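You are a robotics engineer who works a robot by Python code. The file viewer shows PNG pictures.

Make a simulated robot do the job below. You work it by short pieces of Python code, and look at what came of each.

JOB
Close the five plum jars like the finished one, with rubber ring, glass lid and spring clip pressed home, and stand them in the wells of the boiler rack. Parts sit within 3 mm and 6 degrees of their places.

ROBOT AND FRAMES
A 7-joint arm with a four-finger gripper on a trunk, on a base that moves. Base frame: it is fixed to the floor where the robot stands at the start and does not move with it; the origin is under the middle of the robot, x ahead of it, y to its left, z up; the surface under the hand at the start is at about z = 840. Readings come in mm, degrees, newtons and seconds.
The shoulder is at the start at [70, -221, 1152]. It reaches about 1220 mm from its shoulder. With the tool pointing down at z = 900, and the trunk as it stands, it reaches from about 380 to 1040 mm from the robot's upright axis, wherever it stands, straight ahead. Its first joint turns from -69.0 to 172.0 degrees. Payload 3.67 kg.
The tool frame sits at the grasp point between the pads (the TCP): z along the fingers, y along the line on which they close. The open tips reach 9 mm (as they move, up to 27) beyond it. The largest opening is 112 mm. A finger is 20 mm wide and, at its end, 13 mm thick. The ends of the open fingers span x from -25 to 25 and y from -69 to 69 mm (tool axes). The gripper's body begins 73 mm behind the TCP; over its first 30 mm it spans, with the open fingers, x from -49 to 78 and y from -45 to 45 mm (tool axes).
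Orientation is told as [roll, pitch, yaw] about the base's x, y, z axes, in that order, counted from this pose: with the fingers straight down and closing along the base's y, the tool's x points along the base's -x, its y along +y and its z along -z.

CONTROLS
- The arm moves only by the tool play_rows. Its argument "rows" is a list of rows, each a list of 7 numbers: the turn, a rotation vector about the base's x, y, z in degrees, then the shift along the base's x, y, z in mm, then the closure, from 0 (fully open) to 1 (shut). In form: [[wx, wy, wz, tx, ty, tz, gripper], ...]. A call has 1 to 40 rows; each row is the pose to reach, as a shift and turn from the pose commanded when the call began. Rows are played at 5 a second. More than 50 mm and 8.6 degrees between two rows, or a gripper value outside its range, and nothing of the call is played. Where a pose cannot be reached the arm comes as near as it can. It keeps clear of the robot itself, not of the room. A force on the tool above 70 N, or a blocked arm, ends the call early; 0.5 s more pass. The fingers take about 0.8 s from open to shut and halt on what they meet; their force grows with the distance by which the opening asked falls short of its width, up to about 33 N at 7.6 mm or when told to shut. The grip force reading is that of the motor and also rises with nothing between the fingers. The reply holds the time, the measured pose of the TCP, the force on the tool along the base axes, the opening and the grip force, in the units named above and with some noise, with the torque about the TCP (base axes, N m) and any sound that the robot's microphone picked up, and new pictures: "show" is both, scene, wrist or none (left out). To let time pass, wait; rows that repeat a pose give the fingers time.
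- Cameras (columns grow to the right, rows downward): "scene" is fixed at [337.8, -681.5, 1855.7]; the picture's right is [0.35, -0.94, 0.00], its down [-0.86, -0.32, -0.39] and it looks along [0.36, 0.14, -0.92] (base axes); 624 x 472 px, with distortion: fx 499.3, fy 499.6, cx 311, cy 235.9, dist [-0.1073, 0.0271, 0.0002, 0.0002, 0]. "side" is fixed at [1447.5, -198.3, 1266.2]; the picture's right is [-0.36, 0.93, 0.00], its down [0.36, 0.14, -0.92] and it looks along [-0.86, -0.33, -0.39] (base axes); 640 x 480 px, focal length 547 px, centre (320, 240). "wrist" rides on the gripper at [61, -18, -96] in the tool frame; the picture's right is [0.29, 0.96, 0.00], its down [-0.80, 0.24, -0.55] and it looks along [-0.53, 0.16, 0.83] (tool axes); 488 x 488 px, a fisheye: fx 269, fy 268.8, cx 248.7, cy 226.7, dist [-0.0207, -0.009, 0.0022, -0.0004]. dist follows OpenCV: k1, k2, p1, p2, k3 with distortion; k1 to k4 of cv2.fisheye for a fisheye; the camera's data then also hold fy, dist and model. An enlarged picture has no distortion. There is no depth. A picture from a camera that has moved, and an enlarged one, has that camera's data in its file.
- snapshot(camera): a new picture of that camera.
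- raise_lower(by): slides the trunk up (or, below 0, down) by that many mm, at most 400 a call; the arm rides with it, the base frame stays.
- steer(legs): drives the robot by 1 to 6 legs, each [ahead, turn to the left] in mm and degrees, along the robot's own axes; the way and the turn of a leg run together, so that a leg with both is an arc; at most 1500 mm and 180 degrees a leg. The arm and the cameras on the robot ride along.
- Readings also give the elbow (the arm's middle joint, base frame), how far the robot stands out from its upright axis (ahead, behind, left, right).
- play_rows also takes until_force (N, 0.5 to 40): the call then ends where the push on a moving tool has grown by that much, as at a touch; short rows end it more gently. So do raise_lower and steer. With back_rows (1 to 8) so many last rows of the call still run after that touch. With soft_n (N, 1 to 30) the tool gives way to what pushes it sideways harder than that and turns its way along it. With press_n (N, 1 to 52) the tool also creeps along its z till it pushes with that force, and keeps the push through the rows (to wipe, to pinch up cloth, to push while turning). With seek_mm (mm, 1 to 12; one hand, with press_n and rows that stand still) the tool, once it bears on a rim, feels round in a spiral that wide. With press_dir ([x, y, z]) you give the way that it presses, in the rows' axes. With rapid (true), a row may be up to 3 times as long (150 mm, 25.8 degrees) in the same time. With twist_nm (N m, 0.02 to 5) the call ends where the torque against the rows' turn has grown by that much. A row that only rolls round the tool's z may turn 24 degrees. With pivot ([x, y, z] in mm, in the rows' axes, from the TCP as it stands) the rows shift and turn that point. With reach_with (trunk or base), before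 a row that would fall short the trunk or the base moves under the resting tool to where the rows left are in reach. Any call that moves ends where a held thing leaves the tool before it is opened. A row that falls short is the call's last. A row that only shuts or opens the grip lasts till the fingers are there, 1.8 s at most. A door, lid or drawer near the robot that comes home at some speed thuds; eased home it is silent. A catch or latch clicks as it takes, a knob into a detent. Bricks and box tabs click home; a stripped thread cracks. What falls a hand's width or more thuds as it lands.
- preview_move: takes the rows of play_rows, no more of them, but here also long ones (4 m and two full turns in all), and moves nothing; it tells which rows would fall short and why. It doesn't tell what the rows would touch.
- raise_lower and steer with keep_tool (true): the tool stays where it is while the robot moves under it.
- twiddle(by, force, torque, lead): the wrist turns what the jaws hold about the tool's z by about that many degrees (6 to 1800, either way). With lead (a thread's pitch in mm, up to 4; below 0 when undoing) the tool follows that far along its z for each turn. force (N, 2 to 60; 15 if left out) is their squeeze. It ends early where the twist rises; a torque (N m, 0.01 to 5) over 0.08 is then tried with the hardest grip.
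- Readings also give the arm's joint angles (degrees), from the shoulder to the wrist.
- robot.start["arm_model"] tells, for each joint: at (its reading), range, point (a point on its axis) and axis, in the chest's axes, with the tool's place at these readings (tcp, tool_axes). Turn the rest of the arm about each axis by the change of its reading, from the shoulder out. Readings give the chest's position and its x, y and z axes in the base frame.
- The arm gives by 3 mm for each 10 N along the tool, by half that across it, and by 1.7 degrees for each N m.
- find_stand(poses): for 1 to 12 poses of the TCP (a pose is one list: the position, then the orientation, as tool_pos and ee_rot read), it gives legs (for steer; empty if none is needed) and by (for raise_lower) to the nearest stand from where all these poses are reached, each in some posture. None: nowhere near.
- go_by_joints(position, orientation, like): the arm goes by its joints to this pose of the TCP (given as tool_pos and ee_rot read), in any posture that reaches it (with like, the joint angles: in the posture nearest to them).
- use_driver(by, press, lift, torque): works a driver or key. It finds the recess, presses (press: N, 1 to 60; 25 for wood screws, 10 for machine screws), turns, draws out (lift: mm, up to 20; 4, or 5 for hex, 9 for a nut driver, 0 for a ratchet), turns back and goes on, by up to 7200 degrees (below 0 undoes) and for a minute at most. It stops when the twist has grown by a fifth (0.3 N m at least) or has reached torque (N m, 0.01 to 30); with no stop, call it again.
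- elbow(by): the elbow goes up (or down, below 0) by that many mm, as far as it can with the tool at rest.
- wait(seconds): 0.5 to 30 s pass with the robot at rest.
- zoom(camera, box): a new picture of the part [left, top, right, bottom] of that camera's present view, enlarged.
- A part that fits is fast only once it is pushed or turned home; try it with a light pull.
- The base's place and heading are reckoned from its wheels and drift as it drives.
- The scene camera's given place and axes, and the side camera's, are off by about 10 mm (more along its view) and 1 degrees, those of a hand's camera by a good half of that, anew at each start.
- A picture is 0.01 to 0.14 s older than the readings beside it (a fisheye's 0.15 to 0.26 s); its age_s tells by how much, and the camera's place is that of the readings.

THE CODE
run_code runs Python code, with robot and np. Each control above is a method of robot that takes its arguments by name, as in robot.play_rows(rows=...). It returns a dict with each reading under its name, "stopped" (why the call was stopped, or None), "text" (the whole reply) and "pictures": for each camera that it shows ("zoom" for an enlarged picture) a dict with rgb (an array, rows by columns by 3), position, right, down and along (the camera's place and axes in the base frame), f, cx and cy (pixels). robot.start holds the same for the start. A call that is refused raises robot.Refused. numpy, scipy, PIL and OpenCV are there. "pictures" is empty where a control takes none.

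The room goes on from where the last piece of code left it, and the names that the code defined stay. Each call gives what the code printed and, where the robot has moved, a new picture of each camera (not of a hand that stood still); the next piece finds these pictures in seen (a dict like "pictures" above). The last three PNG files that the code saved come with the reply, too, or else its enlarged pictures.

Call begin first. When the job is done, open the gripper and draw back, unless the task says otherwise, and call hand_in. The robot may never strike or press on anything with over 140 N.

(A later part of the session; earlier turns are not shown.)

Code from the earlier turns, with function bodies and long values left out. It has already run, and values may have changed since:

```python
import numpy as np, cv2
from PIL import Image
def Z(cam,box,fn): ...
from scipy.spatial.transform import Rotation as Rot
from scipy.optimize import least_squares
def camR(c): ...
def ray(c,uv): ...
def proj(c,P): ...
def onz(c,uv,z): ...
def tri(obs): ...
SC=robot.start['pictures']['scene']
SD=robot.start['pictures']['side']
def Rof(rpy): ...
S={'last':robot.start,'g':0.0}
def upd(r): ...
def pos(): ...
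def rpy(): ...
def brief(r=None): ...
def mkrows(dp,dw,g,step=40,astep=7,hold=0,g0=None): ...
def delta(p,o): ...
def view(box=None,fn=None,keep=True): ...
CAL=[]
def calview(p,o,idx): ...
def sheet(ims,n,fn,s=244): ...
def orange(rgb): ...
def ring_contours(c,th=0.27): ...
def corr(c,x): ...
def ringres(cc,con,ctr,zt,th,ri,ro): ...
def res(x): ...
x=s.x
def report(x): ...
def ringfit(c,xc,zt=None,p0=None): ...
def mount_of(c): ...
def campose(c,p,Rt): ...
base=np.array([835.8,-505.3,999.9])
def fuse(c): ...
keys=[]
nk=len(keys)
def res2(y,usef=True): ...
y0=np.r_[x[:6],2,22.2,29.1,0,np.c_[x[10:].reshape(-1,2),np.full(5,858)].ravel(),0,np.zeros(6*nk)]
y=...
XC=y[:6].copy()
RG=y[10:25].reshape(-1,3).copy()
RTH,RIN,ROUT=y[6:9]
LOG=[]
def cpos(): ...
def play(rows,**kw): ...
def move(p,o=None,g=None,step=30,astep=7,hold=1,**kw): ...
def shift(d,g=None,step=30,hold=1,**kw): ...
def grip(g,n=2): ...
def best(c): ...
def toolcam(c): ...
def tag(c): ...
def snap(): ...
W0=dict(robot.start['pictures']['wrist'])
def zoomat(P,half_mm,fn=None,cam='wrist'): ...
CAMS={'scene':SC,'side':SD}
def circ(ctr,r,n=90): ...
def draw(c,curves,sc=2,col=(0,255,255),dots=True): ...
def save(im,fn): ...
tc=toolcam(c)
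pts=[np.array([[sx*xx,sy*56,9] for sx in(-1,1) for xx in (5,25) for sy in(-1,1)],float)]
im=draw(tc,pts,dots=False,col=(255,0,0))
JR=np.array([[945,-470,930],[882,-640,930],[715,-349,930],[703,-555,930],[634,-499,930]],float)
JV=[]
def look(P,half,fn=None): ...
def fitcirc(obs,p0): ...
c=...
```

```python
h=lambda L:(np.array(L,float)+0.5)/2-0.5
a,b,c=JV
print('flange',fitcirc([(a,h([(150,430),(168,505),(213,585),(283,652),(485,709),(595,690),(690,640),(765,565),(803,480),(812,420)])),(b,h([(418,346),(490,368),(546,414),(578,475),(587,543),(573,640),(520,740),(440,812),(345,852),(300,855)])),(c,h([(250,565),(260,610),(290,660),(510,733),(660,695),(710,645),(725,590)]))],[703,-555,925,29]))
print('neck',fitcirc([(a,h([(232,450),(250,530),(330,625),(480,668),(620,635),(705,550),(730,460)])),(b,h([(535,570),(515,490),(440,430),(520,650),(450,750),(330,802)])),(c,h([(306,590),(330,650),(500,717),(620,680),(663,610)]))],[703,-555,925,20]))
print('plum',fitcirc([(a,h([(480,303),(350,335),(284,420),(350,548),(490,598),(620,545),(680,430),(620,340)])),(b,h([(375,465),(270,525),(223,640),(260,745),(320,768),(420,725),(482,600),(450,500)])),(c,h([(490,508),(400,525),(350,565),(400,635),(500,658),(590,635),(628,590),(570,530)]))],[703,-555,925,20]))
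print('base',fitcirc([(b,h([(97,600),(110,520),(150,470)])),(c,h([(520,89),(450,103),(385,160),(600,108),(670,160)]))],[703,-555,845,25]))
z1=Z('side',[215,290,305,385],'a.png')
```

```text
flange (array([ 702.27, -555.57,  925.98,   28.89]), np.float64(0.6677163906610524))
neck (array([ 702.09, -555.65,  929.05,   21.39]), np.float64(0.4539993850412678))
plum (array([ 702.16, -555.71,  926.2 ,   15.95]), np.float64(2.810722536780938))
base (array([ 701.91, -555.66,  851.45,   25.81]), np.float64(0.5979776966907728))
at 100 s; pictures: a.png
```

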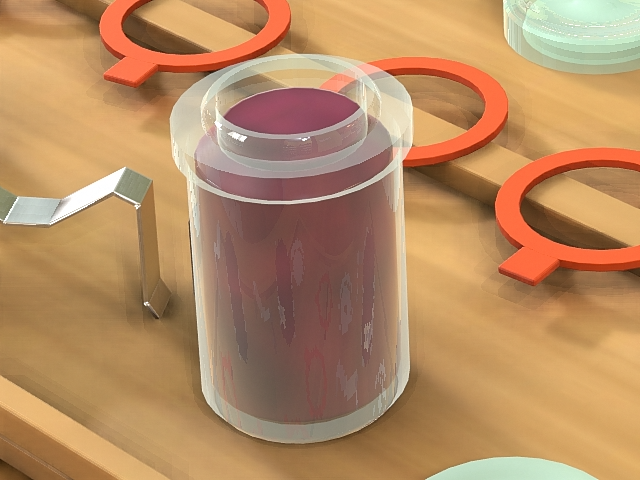

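```python
from scipy.ndimage import map_coordinates, gaussian_filter1d
CT=toolcam(W0)['position']
def above(P,ztool,yaw,off=(0,0)):
    v=Rof([0,0,yaw])@CT
    return np.array([P[0]-v[0]+off[0],P[1]-v[1]+off[1],ztool])
def feat_glass(rgb):
    a=cv2.GaussianBlur(rgb.astype(np.float32),(0,0),0.7)+1
    return a[...,2]/a.sum(2)
def edgefit(c,ctr,R,z,feat=feat_glass,rng=(4,1.5),freeR=True,sign=-1,amask=None,n=120,z2=None):
    F=feat(c['rgb']); ctr=np.array(ctr[:2],float); a=np.linspace(0,2*np.pi,n,endpoint=False)
    if amask is not None: a=a[amask(np.degrees(a))]
    U=np.c_[np.cos(a),np.sin(a)]
    for w in rng:
        rr=np.arange(-w,w+.01,0.05); pts=[]
        for u in U:
            zz=z
            if z2 is not None and (np.array(c['position'][:2])-ctr)@u>R: zz=z2
            P=np.c_[ctr+np.outer(R+rr,u),np.full(len(rr),zz)]; uv=proj(c,P)
            if uv.min()<1 or uv[:,0].max()>F.shape[1]-2 or uv[:,1].max()>F.shape[0]-2: continue
            v=map_coordinates(F,[uv[:,1],uv[:,0]],order=1); gq=sign*gaussian_filter1d(v,3,order=1)
            k=np.argmax(gq)
            if 0<k<len(rr)-1: pts.append(P[k,:2])
        pts=np.array(pts)
        f=lambda p:np.linalg.norm(pts-p[:2],axis=1)-(p[2] if freeR else R)
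        q=least_squares(f,[*ctr,R],loss='soft_l1',f_scale=0.3); q=least_squares(f,q.x,loss='cauchy',f_scale=0.15)
        ctr=q.x[:2]; R=q.x[2] if freeR else R
    return ctr,R,np.mean(abs(q.fun)<0.35),len(pts)
JR[3]=[702.2,-555.6,926]; JR[:,2]=926
LD=np.array([[992,-396,862],[812,-321,862],[751,-470,862],[673,-424,862],[586,-575,862]],float)
print(onz(SC,[(318,295)],872))
TOP={}
def survey(name,P,R,z,yaw=-20,zt=990):
    move(above(P,zt,yaw),yaw); c=look([P[0],P[1],z],R*1.55); TOP[name]=c
    ctr,RR,q,n=edgefit(c,P,R,z,rng=(7,3,1.2)); print(name,ctr,round(RR,2),round(q,2),n)
    return ctr,draw(c,[circ([*ctr,z],RR,40)],sc=1)
ims=[]
for nm,i in (('J',4),('L',4),('J',3),('L',2),('L',3),('J',2),('L',1),('L',0),('J',0),('J',1)):
    A=JR if nm=='J' else LD
    ctr,im=survey(nm+str(i),A[i],29,A[i][2]); A[i][:2]=ctr; ims.append(im)
sheet(ims,4,'a.png',300)
```

```text
[[ 605.42 -596.4   872.  ]]
J4 [ 634.44 -500.59] 28.8 1.0 120
L4 [ 587.48 -575.66] 31.18 0.39 116
J3 [ 702.16 -555.3 ] 28.86 1.0 120
L2 [ 750.4  -469.33] 28.27 1.0 120
L3 [ 671.   -423.53] 28.24 1.0 120
J2 [ 714.47 -346.67] 28.82 1.0 120
L1 [ 809.71 -318.37] 28.17 1.0 120
L0 [ 995.23 -394.31] 28.29 1.0 120
J0 [ 948.76 -470.18] 29.04 1.0 120
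J1 [ 889.15 -639.34] 28.83 1.0 120
at 120 s; pictures: scene, wrist, side, a.png
```

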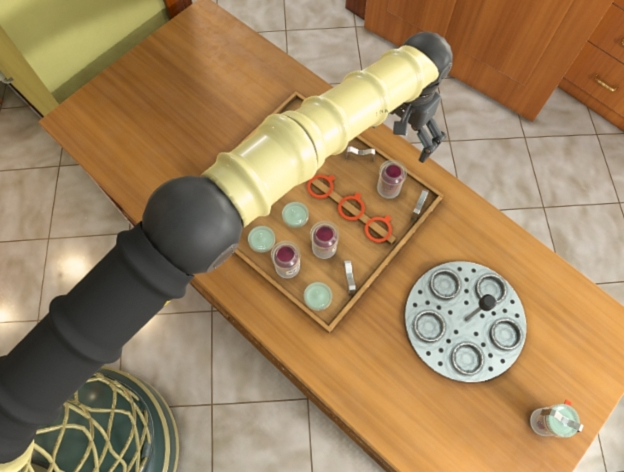

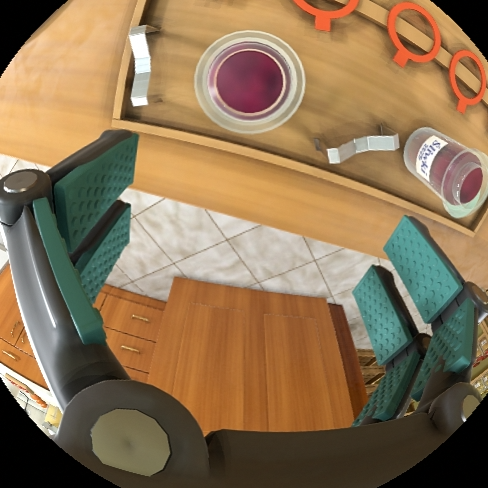

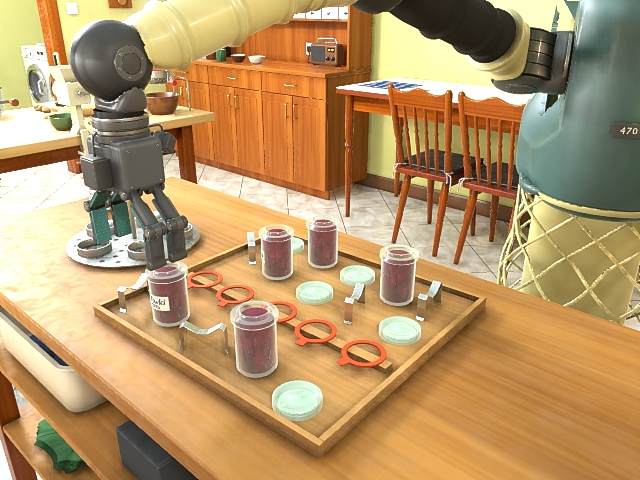

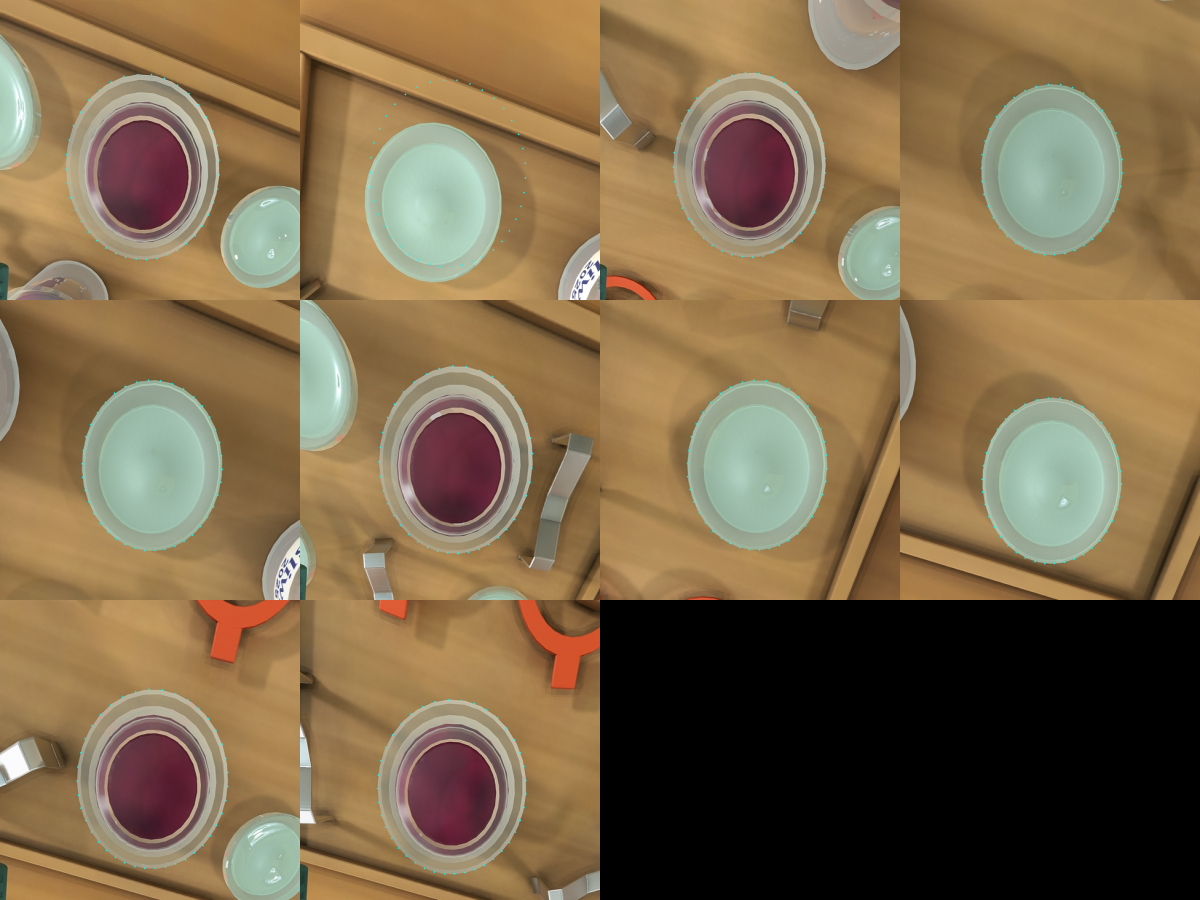

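```python
c=TOP['L4']; p=onz(c,[(133*488/300,202*488/300)],862)[0]
ctr,RR,q,n=edgefit(c,p,28.3,862,rng=(4,2,1.2)); print(ctr,RR,q); LD[4][:2]=ctr
move([800,-700,1090],-40)
FJ=np.array([520,-1085,935.])
move([600,-950,1090],-60)
move(above(FJ,1030,-60),-60); cF0=look(FJ,55); save(draw(cF0,[]),'a.png')
move([520-45,-1085+85,1000],-65); cF1=look(FJ-[0,0,25],70); save(draw(cF1,[]),'b.png')
brief(); print(S['last']['joint angles'])
```

```text
[ 596.48 -582.21] 28.36016358974114 1.0
pose off by [-1.7 -8.4 -3.7]
pose off by [ 8.43 36.33 13.4 ]
pose off by [-4.   6.5  5.1]
t 130.7 pos [471.6, -998.0, 1002.2] rot [0.6, -0.8, -65.0] F [-0.5, -0.5, 0.8] T [0.0, -0.05, -0.03] open 112.1 gf 0.0 stop None
[157.6, 46.8, -45.8, 71.5, -13.5, -57.6, 11.1]
at 131 s; pictures: scene, wrist, side, a.png, b.png
```

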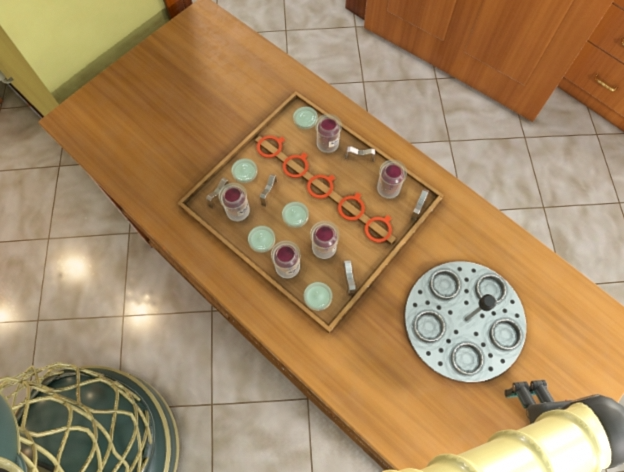

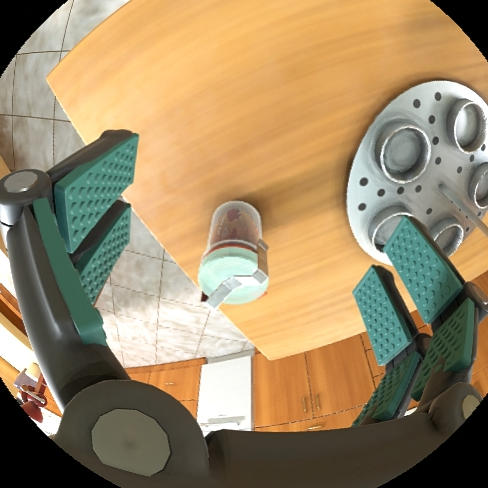

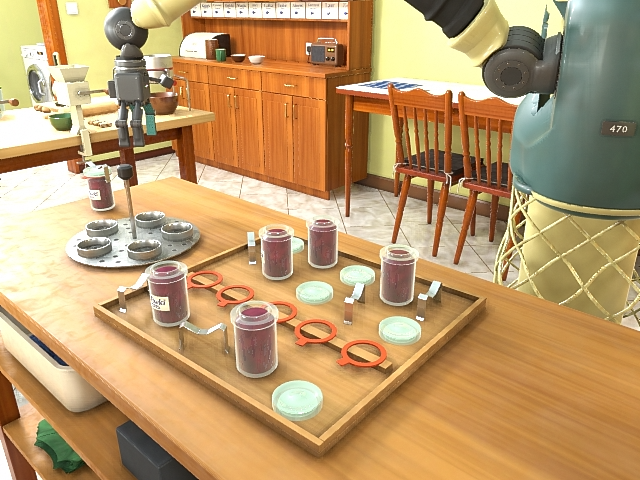

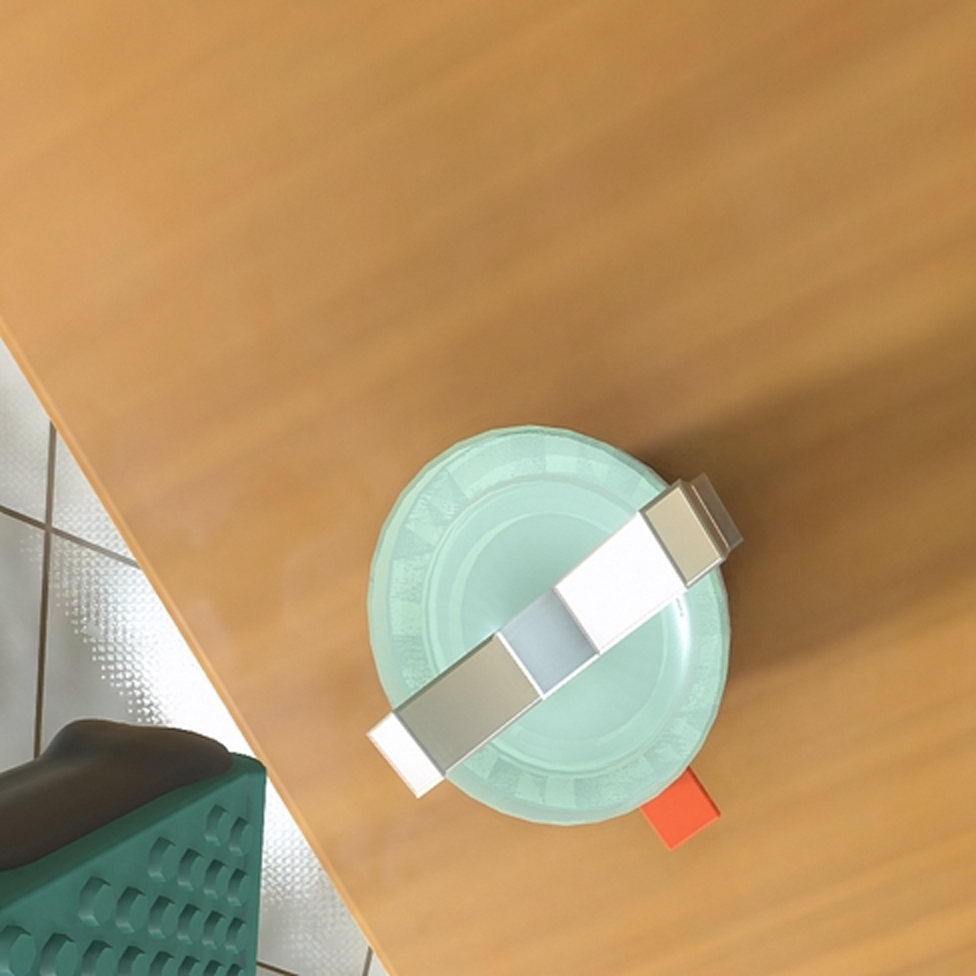

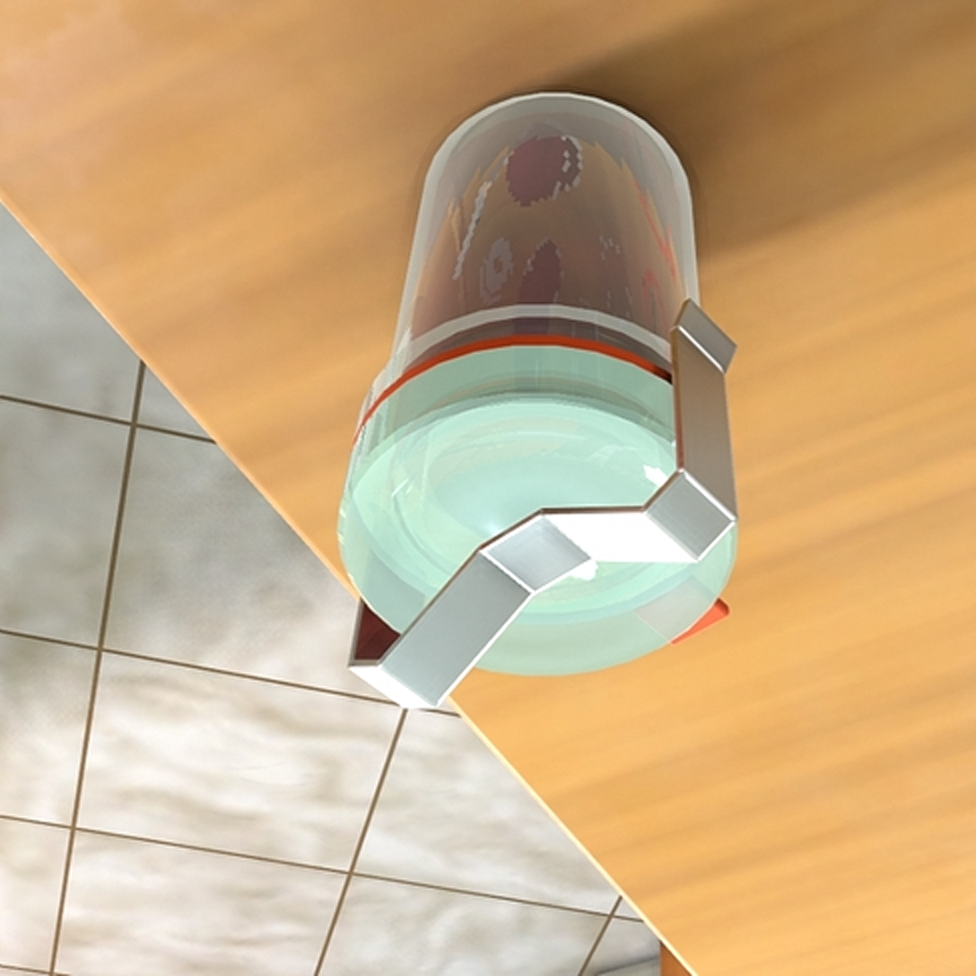

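```python
print(S['last']['text']); print(S['cp'])
r=shift([0,0,60]); print(r['text']); print(S['cp'])
print(np.array(LOG)[-14:])
```

```text
t: 130.7
tool_pos: [471.6, -998.0, 1002.2]
ee_rot: [0.6, -0.8, -65.0]
contact_force: [-0.5, -0.5, 0.8]
mean force: [-0.16, -0.55, 0.24]
torque: [0.0, -0.05, -0.03]
opening: 112.1
grip_force: 0.0
joint angles: [157.6, 46.8, -45.8, 71.5, -13.5, -57.6, 11.1]
elbow: [221.3, -618.4, 1454.1]
trunk travel left (down, up): [-600.0, 240.0]
robot x, y, heading: [-0.3, -1.2, 0.1]
stands out: [551.0, 280.0, 300.0, 1064.0]
chest position: [1.4, -21.9, 1153.0]
chest axes: [[1.0, 0.0, -0.0003], [0.0, 0.9998, 0.0192], [0.0003, -0.0192, 0.9998]]
[ 471.  -993.5 1005.1]
pose off by [ 2.2 -6.6 -4.4]
t: 132.4
tool_pos: [473.2, -1000.1, 1060.7]
ee_rot: [0.8, -1.0, -65.1]
contact_force: [-0.3, -0.1, 0.3]
torque: [-0.01, 0.01, 0.01]
opening: 112.1
grip_force: 0.1
joint angles: [159.1, 44.2, -47.2, 69.1, -11.4, -62.4, 9.8]
elbow: [220.4, -605.2, 1475.1]
joints allow a turn about the tool's z of: [200.0, -190.0]
trunk travel left (down, up): [-600.0, 240.0]
robot x, y, heading: [-0.3, -1.2, 0.1]
stands out: [552.0, 280.0, 300.0, 1064.0]
chest position: [0.5, -19.3, 1154.3]
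chest axes: [[1.0, 0.0, -0.0003], [0.0, 0.9999, 0.0171], [0.0003, -0.0171, 0.9999]]
[  473.2 -1000.1  1060.7]
[[ 1.31  1.52 -0.5   0.06 -0.13  0.  ]
 [-0.19 -0.58  1.4   0.06 -0.13  0.  ]
 [-0.69  0.12 -0.1   0.06 -0.13  0.  ]
 [ 1.61 -0.98 -0.3  -0.07 -0.19 -0.  ]
 [ 1.41 -0.68  0.2  -0.03 -0.09 -0.  ]
 [-1.19 -1.08  1.8  -0.   -0.    0.  ]
 [-0.99 -0.18 -0.4   0.06 -0.13  0.  ]
 [-0.79 -0.58 -1.2   0.06 -0.13  0.  ]
 [ 0.91  0.62 -0.4   0.06 -0.13  0.  ]
 [-0.3  -1.   -0.8   0.13  0.15 -0.2 ]
 [-1.7  -8.4  -3.7   0.14 -0.04 -0.2 ]
 [ 8.43 36.33 13.4   0.41  1.28  0.11]
 [-4.    6.5   5.1  -0.65 -0.97 -0.09]
 [ 2.2  -6.6  -4.4   0.08 -0.18  0.  ]]
at 132 s; pictures: scene, wrist, side
```

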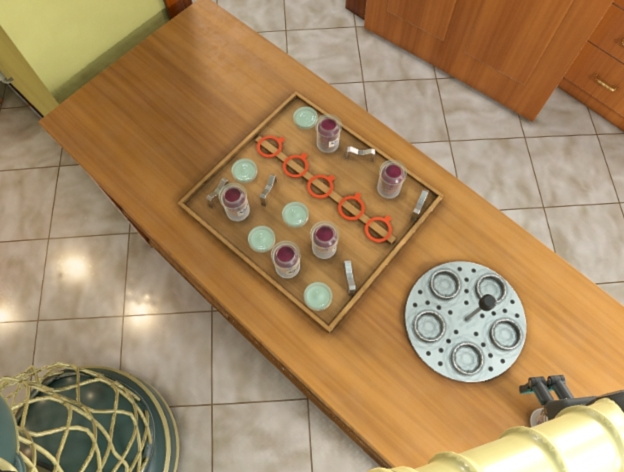

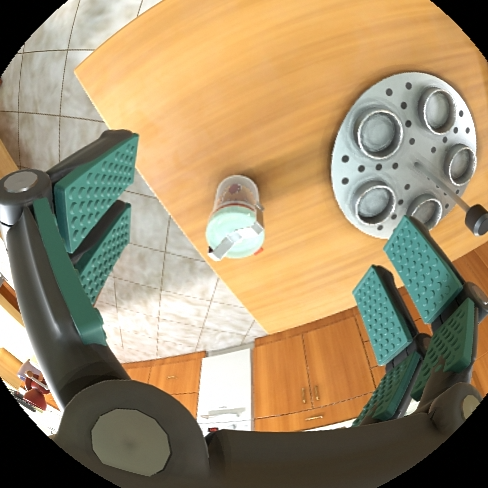

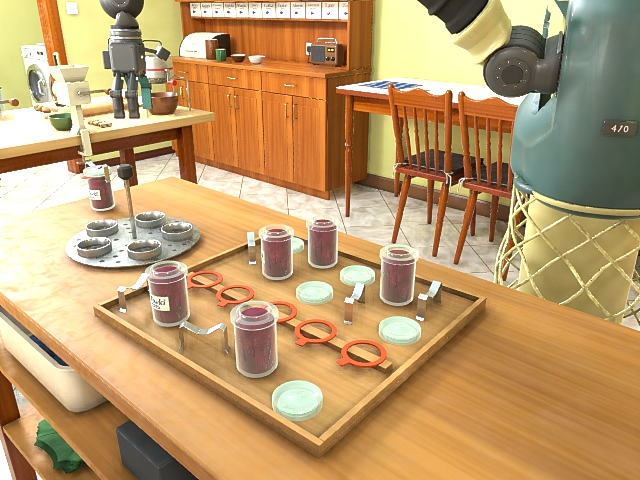

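```python
r=move([560,-800,1090],-45,step=25); print(r['chest position'],r['chest axes'])
r=move([720,-620,1050],-20,step=25); print(r['chest position'],r['chest axes']); brief()
# finished jar: clip corners in both views
pts={'legtopL':((366,735),(349,664)),'ridgeL':((395,712),(380,664)),'midL':((497,634),(482,549)),'midR':((555,589),(543,511)),'ridgeR':((640,512),(645,510)),'legtopR':((681,480),(682,470)),
'midL2':((543,697),(531,592)),'midR2':((598,652),(594,559)),'ridgeR2':((688,586),(697,561)),'legtopR2':((727,556),(736,519)),'footR':((703,473),(690,298)),'footR2':((744,540),(737,345)),'tab':((721,814),(731,613))}
FP={}
for k,(u,v) in pts.items():
    FP[k],e=tri([(cF0,h(u)),(cF1,h(v))]); print(k,FP[k],e)
print('lid top',fitcirc([(cF0,h([(530,425),(420,465),(370,580),(375,660),(480,808),(570,826),(690,765),(731,640)])),(cF1,h([(338,520),(350,580),(540,675),(660,645),(735,550)]))],[520,-1085,935,29]))
print('base',fitcirc([(cF1,h([(550,92),(490,106),(435,155),(620,106),(675,160)]))],[520,-1085,845,25.8]))
```

```text
pose off by [-0.2  7.1  5.3]
[0.0, 1.2, 1153.1] [[1.0, 0.0001, -0.0001], [-0.0001, 1.0, -0.0011], [0.0001, 0.0011, 1.0]]
pose off by [ 0.9 -4.7 -4.1]
[1.2, -0.6, 1152.9] [[1.0, 0.0, -0.0002], [0.0, 1.0, 0.0007], [0.0002, -0.0007, 1.0]]
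t 138.9 pos [720.9, -624.7, 1045.9] rot [-0.1, 0.3, -19.9] F [-0.1, 0.1, -0.2] T [-0.03, 0.02, -0.01] open 112.1 gf 0.0 stop None
legtopL [  512.28 -1113.55   938.4 ] [1.04 1.04]
ridgeL [  513.48 -1106.4    941.98] [0.78 0.78]
midL [  516.45 -1088.72   930.4 ] [1.06 1.06]
midR [  518.41 -1077.31   929.82] [1.01 1.01]
ridgeR [  521.   -1059.14   941.33] [1.17 1.17]
legtopR [  521.9  -1052.42   938.29] [0.89 0.89]
midL2 [  527.45 -1090.38   930.82] [0.87 0.87]
midR2 [  529.16 -1078.56   931.44] [1.11 1.11]
ridgeR2 [  532.15 -1060.66   942.28] [1.01 1.01]
legtopR2 [  533.29 -1053.97   938.59] [1. 1.]
footR [  522.28 -1049.76   902.96] [1.33 1.33]
footR2 [  534.12 -1051.43   902.85] [1.2 1.2]
tab [  562.9  -1083.66   918.58] [1.4 1.4]
lid top (array([  522.76, -1083.91,   929.02,    29.06]), np.float64(1.195021006109151))
base (array([ 424.17, -956.11, 1081.62,    0.  ]), np.float64(7.570272730735901e-07))
at 139 s; pictures: scene, wrist, side
```

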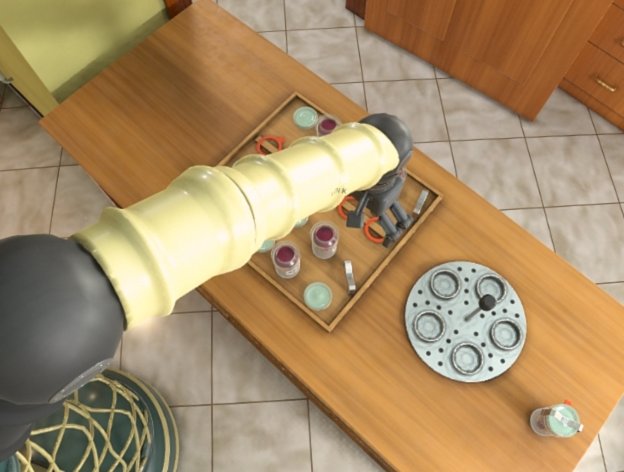

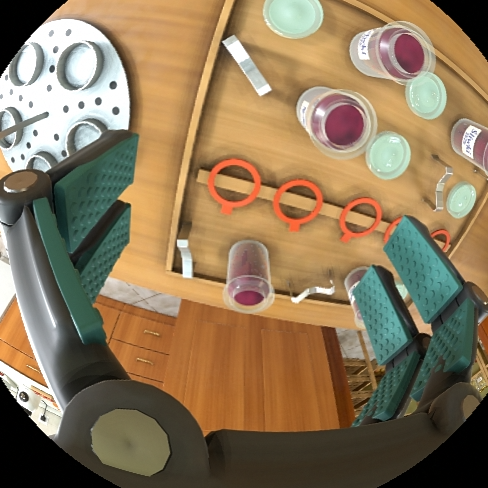

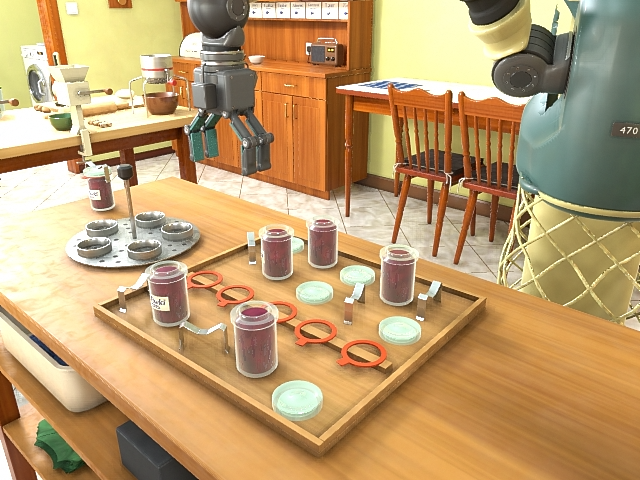

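```python
move([650,-250,1100],-20); move([620,-200,1110],-20); upd(robot.wait(seconds=1)); brief()
LD[:,2]=860
obsS={'scene':[((269,146),RG[0]),((295,165),RG[1]),((320,186),RG[2]),((351,207),RG[3]),((378,229),RG[4]),((329,125),JR[0]),((393,172),JR[1]),((233,195),JR[2]),((325,233),JR[3]),((285,254),JR[4]),((305,117),LD[0]),((244,169),LD[1]),((295,213),LD[2]),((261,237),LD[3]),((318,295),LD[4])],
'side':[((363,353),RG[0]),((316,332),RG[1]),((235,295),RG[3]),((204,279),RG[4]),((254,313),JR[0]),((167,270),JR[1]),((399,252),JR[2]),((277,232),JR[3]),((323,222),JR[4]),((297,396),LD[0]),((399,326),LD[1]),((314,290),LD[2]),((357,272),LD[3])]}
def pnp(c0,uv,P):
    q=least_squares(lambda e:np.r_[(proj(corr(c0,e),P)-uv).ravel()/0.3,e/np.array([15,15,25,1.5,1.5,1.5])],np.zeros(6),loss='soft_l1')
    return corr(c0,q.x),q.x,np.sqrt(np.mean((proj(corr(c0,q.x),P)-uv)**2))
for cam,c0 in (('scene',SC),('side',SD)):
    uv=np.array([o[0] for o in obsS[cam]],float); P=np.array([o[1] for o in obsS[cam]])
    CAMS[cam],e,rms=pnp(c0,uv,P); print(cam,e,rms)
ZS={cam:[zoomat(o[1],45,cam=cam) for o in obsS[cam]] for cam in obsS}
for it in range(2):
  for cam,c0 in (('scene',SC),('side',SD)):
    uv=[];P=[];ims=[]
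    for o,c in zip(obsS[cam],ZS[cam]):
        for k in ('position','right','down','along'): c[k]=CAMS[cam][k]
        p=o[1]
        try:
            if abs(p[2]-859.6)<0.3:
                con=ring_contours(c); 
                if con is None: continue
                q=least_squares(lambda d:ringres(c,con,d,p[2],RTH,RIN,ROUT),p[:2],loss='cauchy',f_scale=0.3); ctr=q.x; ql=np.mean(abs(q.fun)<.35)
            elif p[2]>900: ctr,_,ql,_=edgefit(c,p,28.85,926,rng=(3,1.5),freeR=False,amask=lambda a:np.cos(np.radians(a)-np.arctan2(*(c['position']-p)[[1,0]]))<0.05)
            else: ctr,_,ql,_=edgefit(c,p,28.8,860,rng=(3,1.5),freeR=False,z2=848)
        except Exception as ex: print(ex); continue
        if ql>0.5: uv.append(proj(CAMS[cam],[*ctr,p[2]])[0]); P.append(p)
        if it: print(cam,p,ctr-p[:2],round(ql,2))
    CAMS[cam],e,rms=pnp(c0,np.array(uv),np.array(P)); print(cam,e,rms,len(P))
```

```text
t 144.7 pos [617.8, -199.1, 1108.4] rot [0.0, -0.1, -20.1] F [-0.5, -0.6, -1.1] T [0.0, -0.01, 0.05] open 112.1 gf 0.1 stop None
scene [-11.23   2.96   7.53  -0.25  -0.38  -0.97] 0.4756786719056977
side [  1.79   1.9  -10.56  -0.36   0.31  -0.2 ] 0.8029554051000436
scene [ 0.18  3.05 11.98 -0.21 -1.01 -0.8 ] 0.23939545674738522 15
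side [-0.02  5.5  -7.98 -0.14  0.37 -0.31] 0.32222624306669234 10
scene [ 885.8  -348.87  859.44] [1.51 1.17] 0.68
scene [ 859.82 -424.93  859.52] [0.68 0.57] 0.71
scene [ 832.29 -495.43  859.69] [-0.06  0.17] 0.76
scene [ 808.14 -577.73  859.72] [-0.49 -0.29] 0.81
scene [ 781.67 -648.82  859.45] [-0.73 -0.4 ] 0.77
scene [ 948.76 -470.18  926.  ] [0.42 0.75] 0.95
scene [ 889.15 -639.34  926.  ] [-0.72  0.34] 1.0
scene [ 714.47 -346.67  926.  ] [-0.01  0.07] 0.98
scene [ 702.16 -555.3   926.  ] [ 0.2  -0.28] 1.0
scene [ 634.44 -500.59  926.  ] [-0.14  1.11] 1.0
scene [ 995.23 -394.31  860.  ] [0.39 0.01] 0.62
scene [ 809.71 -318.37  860.  ] [-0.19 -0.87] 0.65
scene [ 750.4  -469.33  860.  ] [-0.52 -0.11] 0.69
scene [ 671.   -423.53  860.  ] [-0.81 -0.63] 0.75
scene [ 596.48 -582.21  860.  ] [ 0.2  -0.13] 0.82
scene [ 0.28  1.14 11.95 -0.31 -1.01 -0.8 ] 0.23654696516259338 15
side [ 885.8  -348.87  859.44] [-0.24  0.1 ] 0.72
side [ 859.82 -424.93  859.52] [-0.06  0.02] 0.75
side [ 808.14 -577.73  859.72] [0.54 0.34] 0.77
side [ 781.67 -648.82  859.45] [0.41 0.46] 0.78
side [ 948.76 -470.18  926.  ] [-1.13 -0.43] 0.98
side [ 889.15 -639.34  926.  ] [-0.45  0.52] 0.69
side [ 714.47 -346.67  926.  ] [-0.63 -1.52] 0.3
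side [ 702.16 -555.3   926.  ] [-2.12 -1.75] 0.82
side [ 634.44 -500.59  926.  ] [-0.67  0.06] 0.29
side [ 995.23 -394.31  860.  ] [1.38 0.12] 0.59
side [ 809.71 -318.37  860.  ] [-0.27 -1.22] 0.41
side [ 750.4  -469.33  860.  ] [-0.05 -0.06] 0.42
side [ 671.   -423.53  860.  ] [-0.54 -0.36] 0.43
side [ 0.93  5.22 -7.19 -0.18  0.3  -0.28] 0.3339346714540386 8
at 145 s; pictures: scene, wrist, side, 375_zoom.png, 376_zoom.png, 377_zoom.png
```

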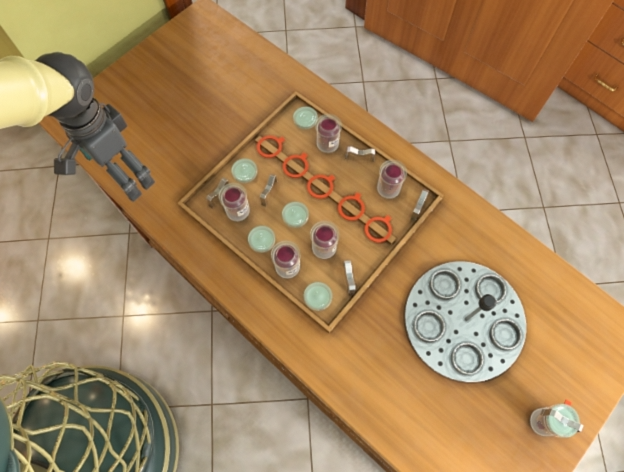

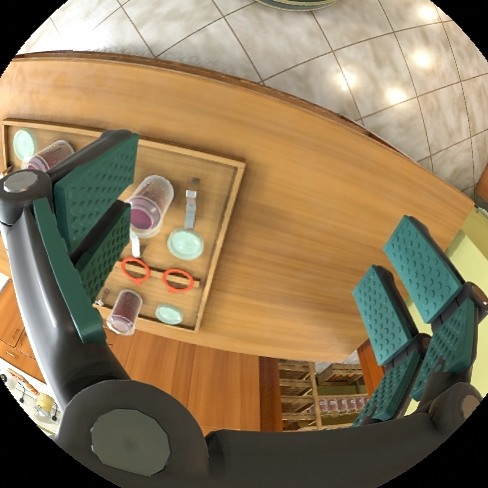

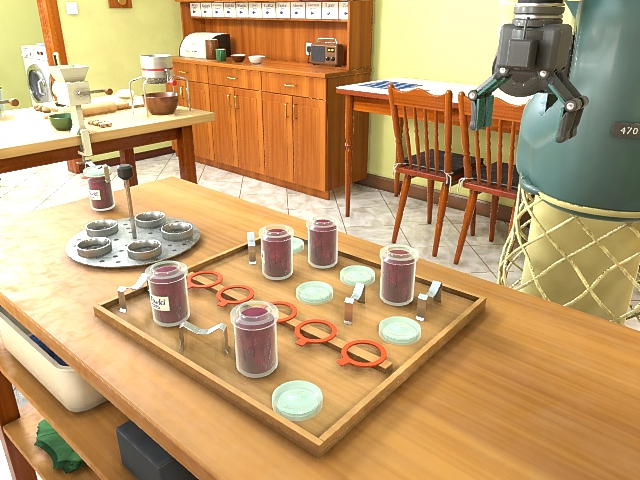

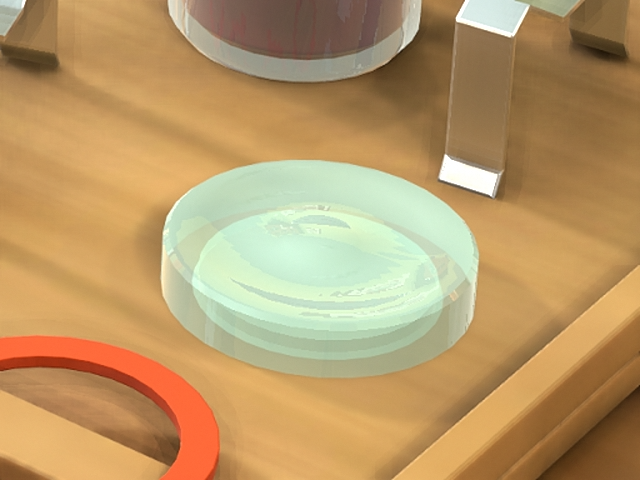

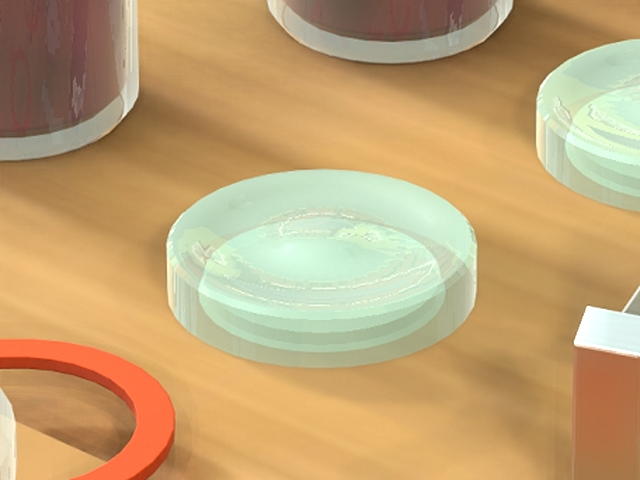

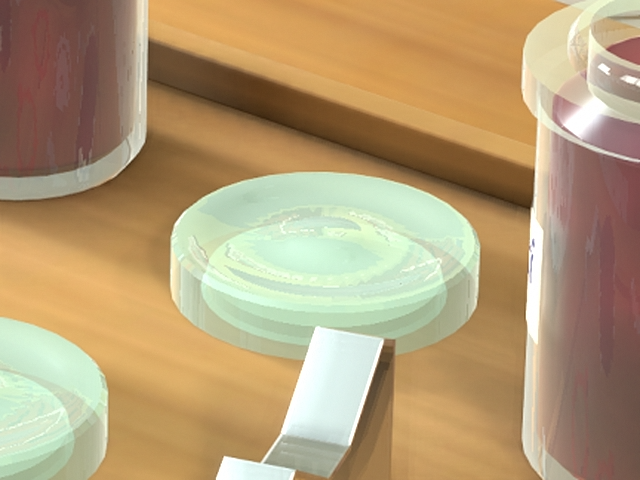

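```python
def unwrap(c,ctr,R=26.0,z0=850,z1=915,s=3):
    az=np.arange(-180,180,1/s); zz=np.arange(z1,z0,-1/2.2)
    A,Zz=np.meshgrid(np.radians(az),zz)
    P=np.stack([ctr[0]+R*np.cos(A),ctr[1]+R*np.sin(A),Zz],-1)
    uv=proj(c,P.reshape(-1,3)).reshape(*A.shape,2).astype(np.float32)
    im=cv2.remap(c['rgb'],uv[...,0],uv[...,1],cv2.INTER_LINEAR)
    v=np.array(c['position'][:2])-P[...,:2]; vis=(v[...,0]*np.cos(A)+v[...,1]*np.sin(A))>0
    im[~vis]=0
    for t in range(-180,180,10):
        X=int((t+180)*s); cv2.line(im,(X,0),(X,6 if t%30 else 12),(0,255,255),1)
        if t%30==0: cv2.putText(im,str(t),(X+2,22),cv2.FONT_HERSHEY_SIMPLEX,0.4,(0,255,255),1)
    return im
rows=[]
for i in range(5):
    a=unwrap(zoomat(JR[i]-[0,0,40],60,cam='scene'),JR[i]); b=unwrap(zoomat(JR[i]-[0,0,40],60,cam='side'),JR[i])
    rows.append(np.where(a.sum(2,keepdims=True)>0,a,b))
save(np.vstack(rows),'a.png')
cs=zoomat([522.8,-1084,885],60,cam='side'); save(unwrap(cs,[522.8,-1084],z0=842,z1=907),'b.png')
```

```text
at 145 s; pictures: a.png, b.png
```

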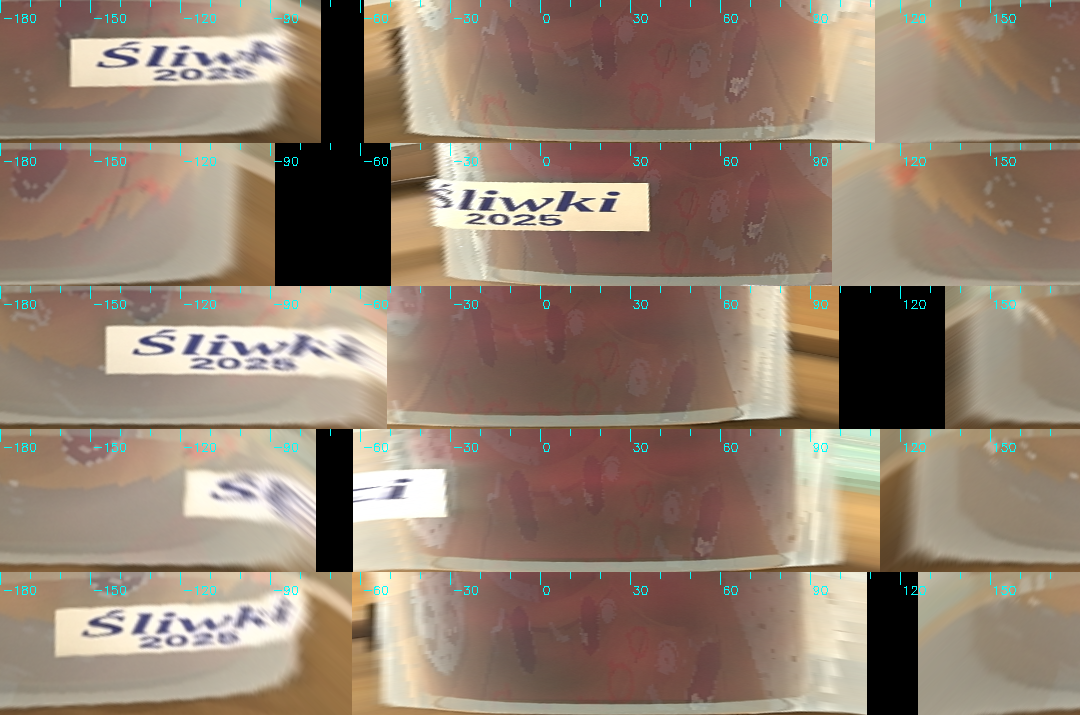

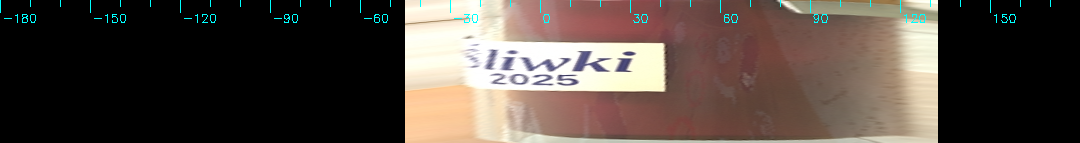

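```python
LAB=np.array([-111.5,-8.5,-99.7,-74.8,-116.5])
move([650,-350,1060],20)
rows=[]; LV={}
for i,yaw,az in ((2,60,-100),(4,55,-120),(3,80,-70),(0,55,-120)):
    P=JR[i][:2]+125*np.array([np.cos(np.radians(az)),np.sin(np.radians(az))])
    move(above(P,1000,yaw),yaw); c=look(JR[i]-[0,0,35],55); LV[i]=c
    ctr,_,ql,_=edgefit(c,JR[i],28.85,926,rng=(3,1.5),freeR=False,amask=lambda a:np.cos(np.radians(a-az))<0.05)
    print(i,ctr-JR[i][:2],ql,S['last']['chest axes'][1][2])
    rows.append(unwrap(c,ctr,s=5)[:,:900])
save(np.vstack(rows),'a.png'); sheet([c['rgb'] for c in LV.values()],4,'b.png',300)
```

```text
2 [0.09 0.38] 0.9836065573770492 0.0005
4 [0.27 1.44] 0.6333333333333333 0.0006
3 [0.3  0.09] 0.9193548387096774 0.0006
0 [-0.23 -0.23] 0.65 0.0007
at 158 s; pictures: scene, wrist, side, a.png, b.png
```

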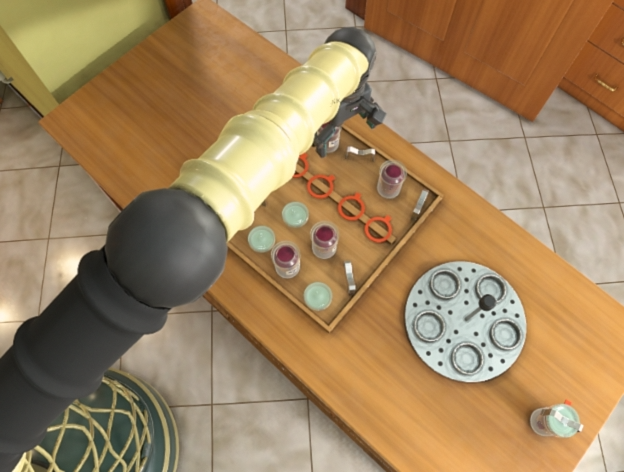

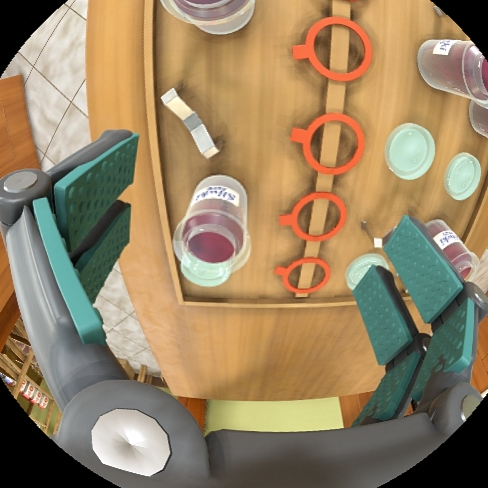

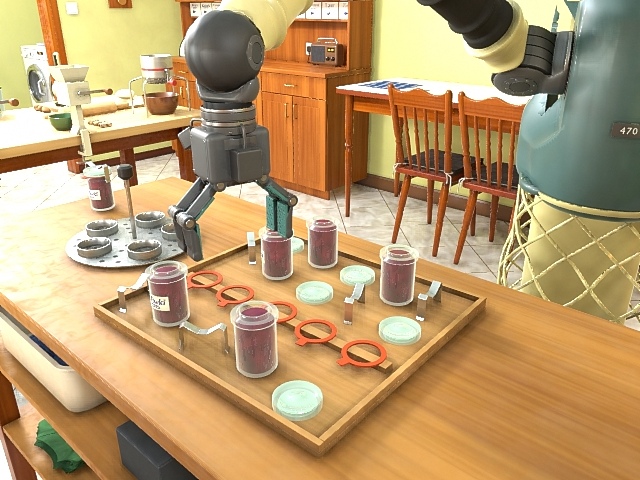

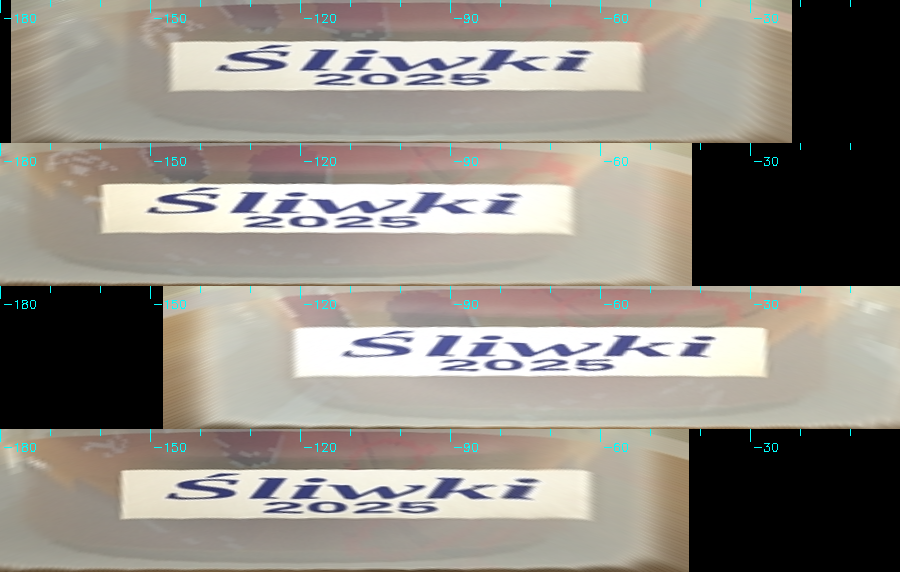

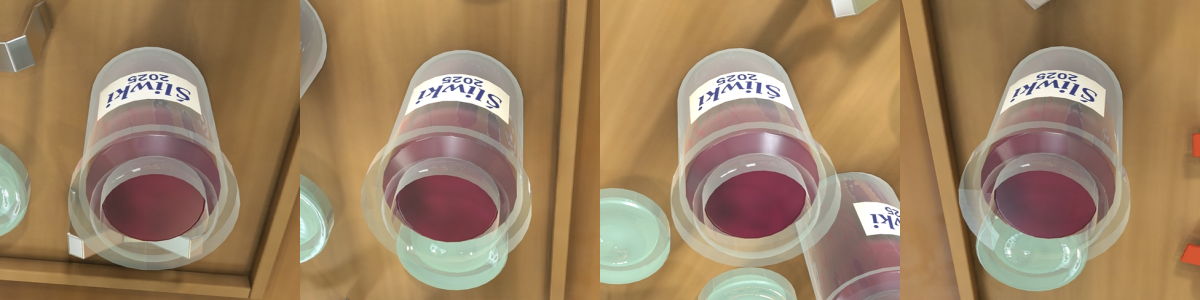

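```python
LAB=np.array([-108.7,-9.3,-98.7,-73.9,-112.4])
move(above(RG[0],990,-19.1),-19.1)
GM=[]; FI={}
for g in (0.2,0.35,0.4,0.45,0.5,0.55,0.7,0.8,0.85,0.9,1.0):
    grip(g); r=upd(robot.wait(seconds=0.5)); GM.append((g,r['opening'])); print(g,r['opening'],r['grip_force'],r['contact_force'])
    if g in (0.45,0.85):
        FI[g]=zoomat(cpos()+[0,0,-20],55 if g<0.6 else 35)
for k,g in enumerate(FI):
    c=FI[g]; tc=toolcam(c); o=c['open']/2
    save(draw(tc,[np.array([[sx*xx,sy*o,z] for sx in(-1,1) for xx in (5,25) for sy in(-1,1) for z in (20,22,24,26,28)],float)],col=(255,0,0)),'ab'[k]+'.png')
grip(0.0)
```

```text
0.2 90.0 0.1 [-0.7, 0.6, 0.1]
0.35 72.7 0.0 [0.3, -0.8, -0.2]
0.4 66.7 0.1 [0.2, -0.2, 0.2]
0.45 62.0 0.0 [-0.1, -0.7, 0.1]
0.5 56.2 0.1 [-1.1, 0.6, 0.2]
0.55 50.9 0.0 [0.3, -0.6, -0.5]
0.7 33.9 0.1 [0.0, 0.0, 0.1]
0.8 22.7 0.1 [0.2, 0.2, 0.1]
0.85 16.8 0.0 [0.7, 0.2, 0.3]
0.9 11.0 0.1 [0.1, -0.3, -0.1]
1.0 0.0 27.1 [-0.2, 0.0, -0.4]
at 176 s; pictures: scene, wrist, side, a.png, b.png
```

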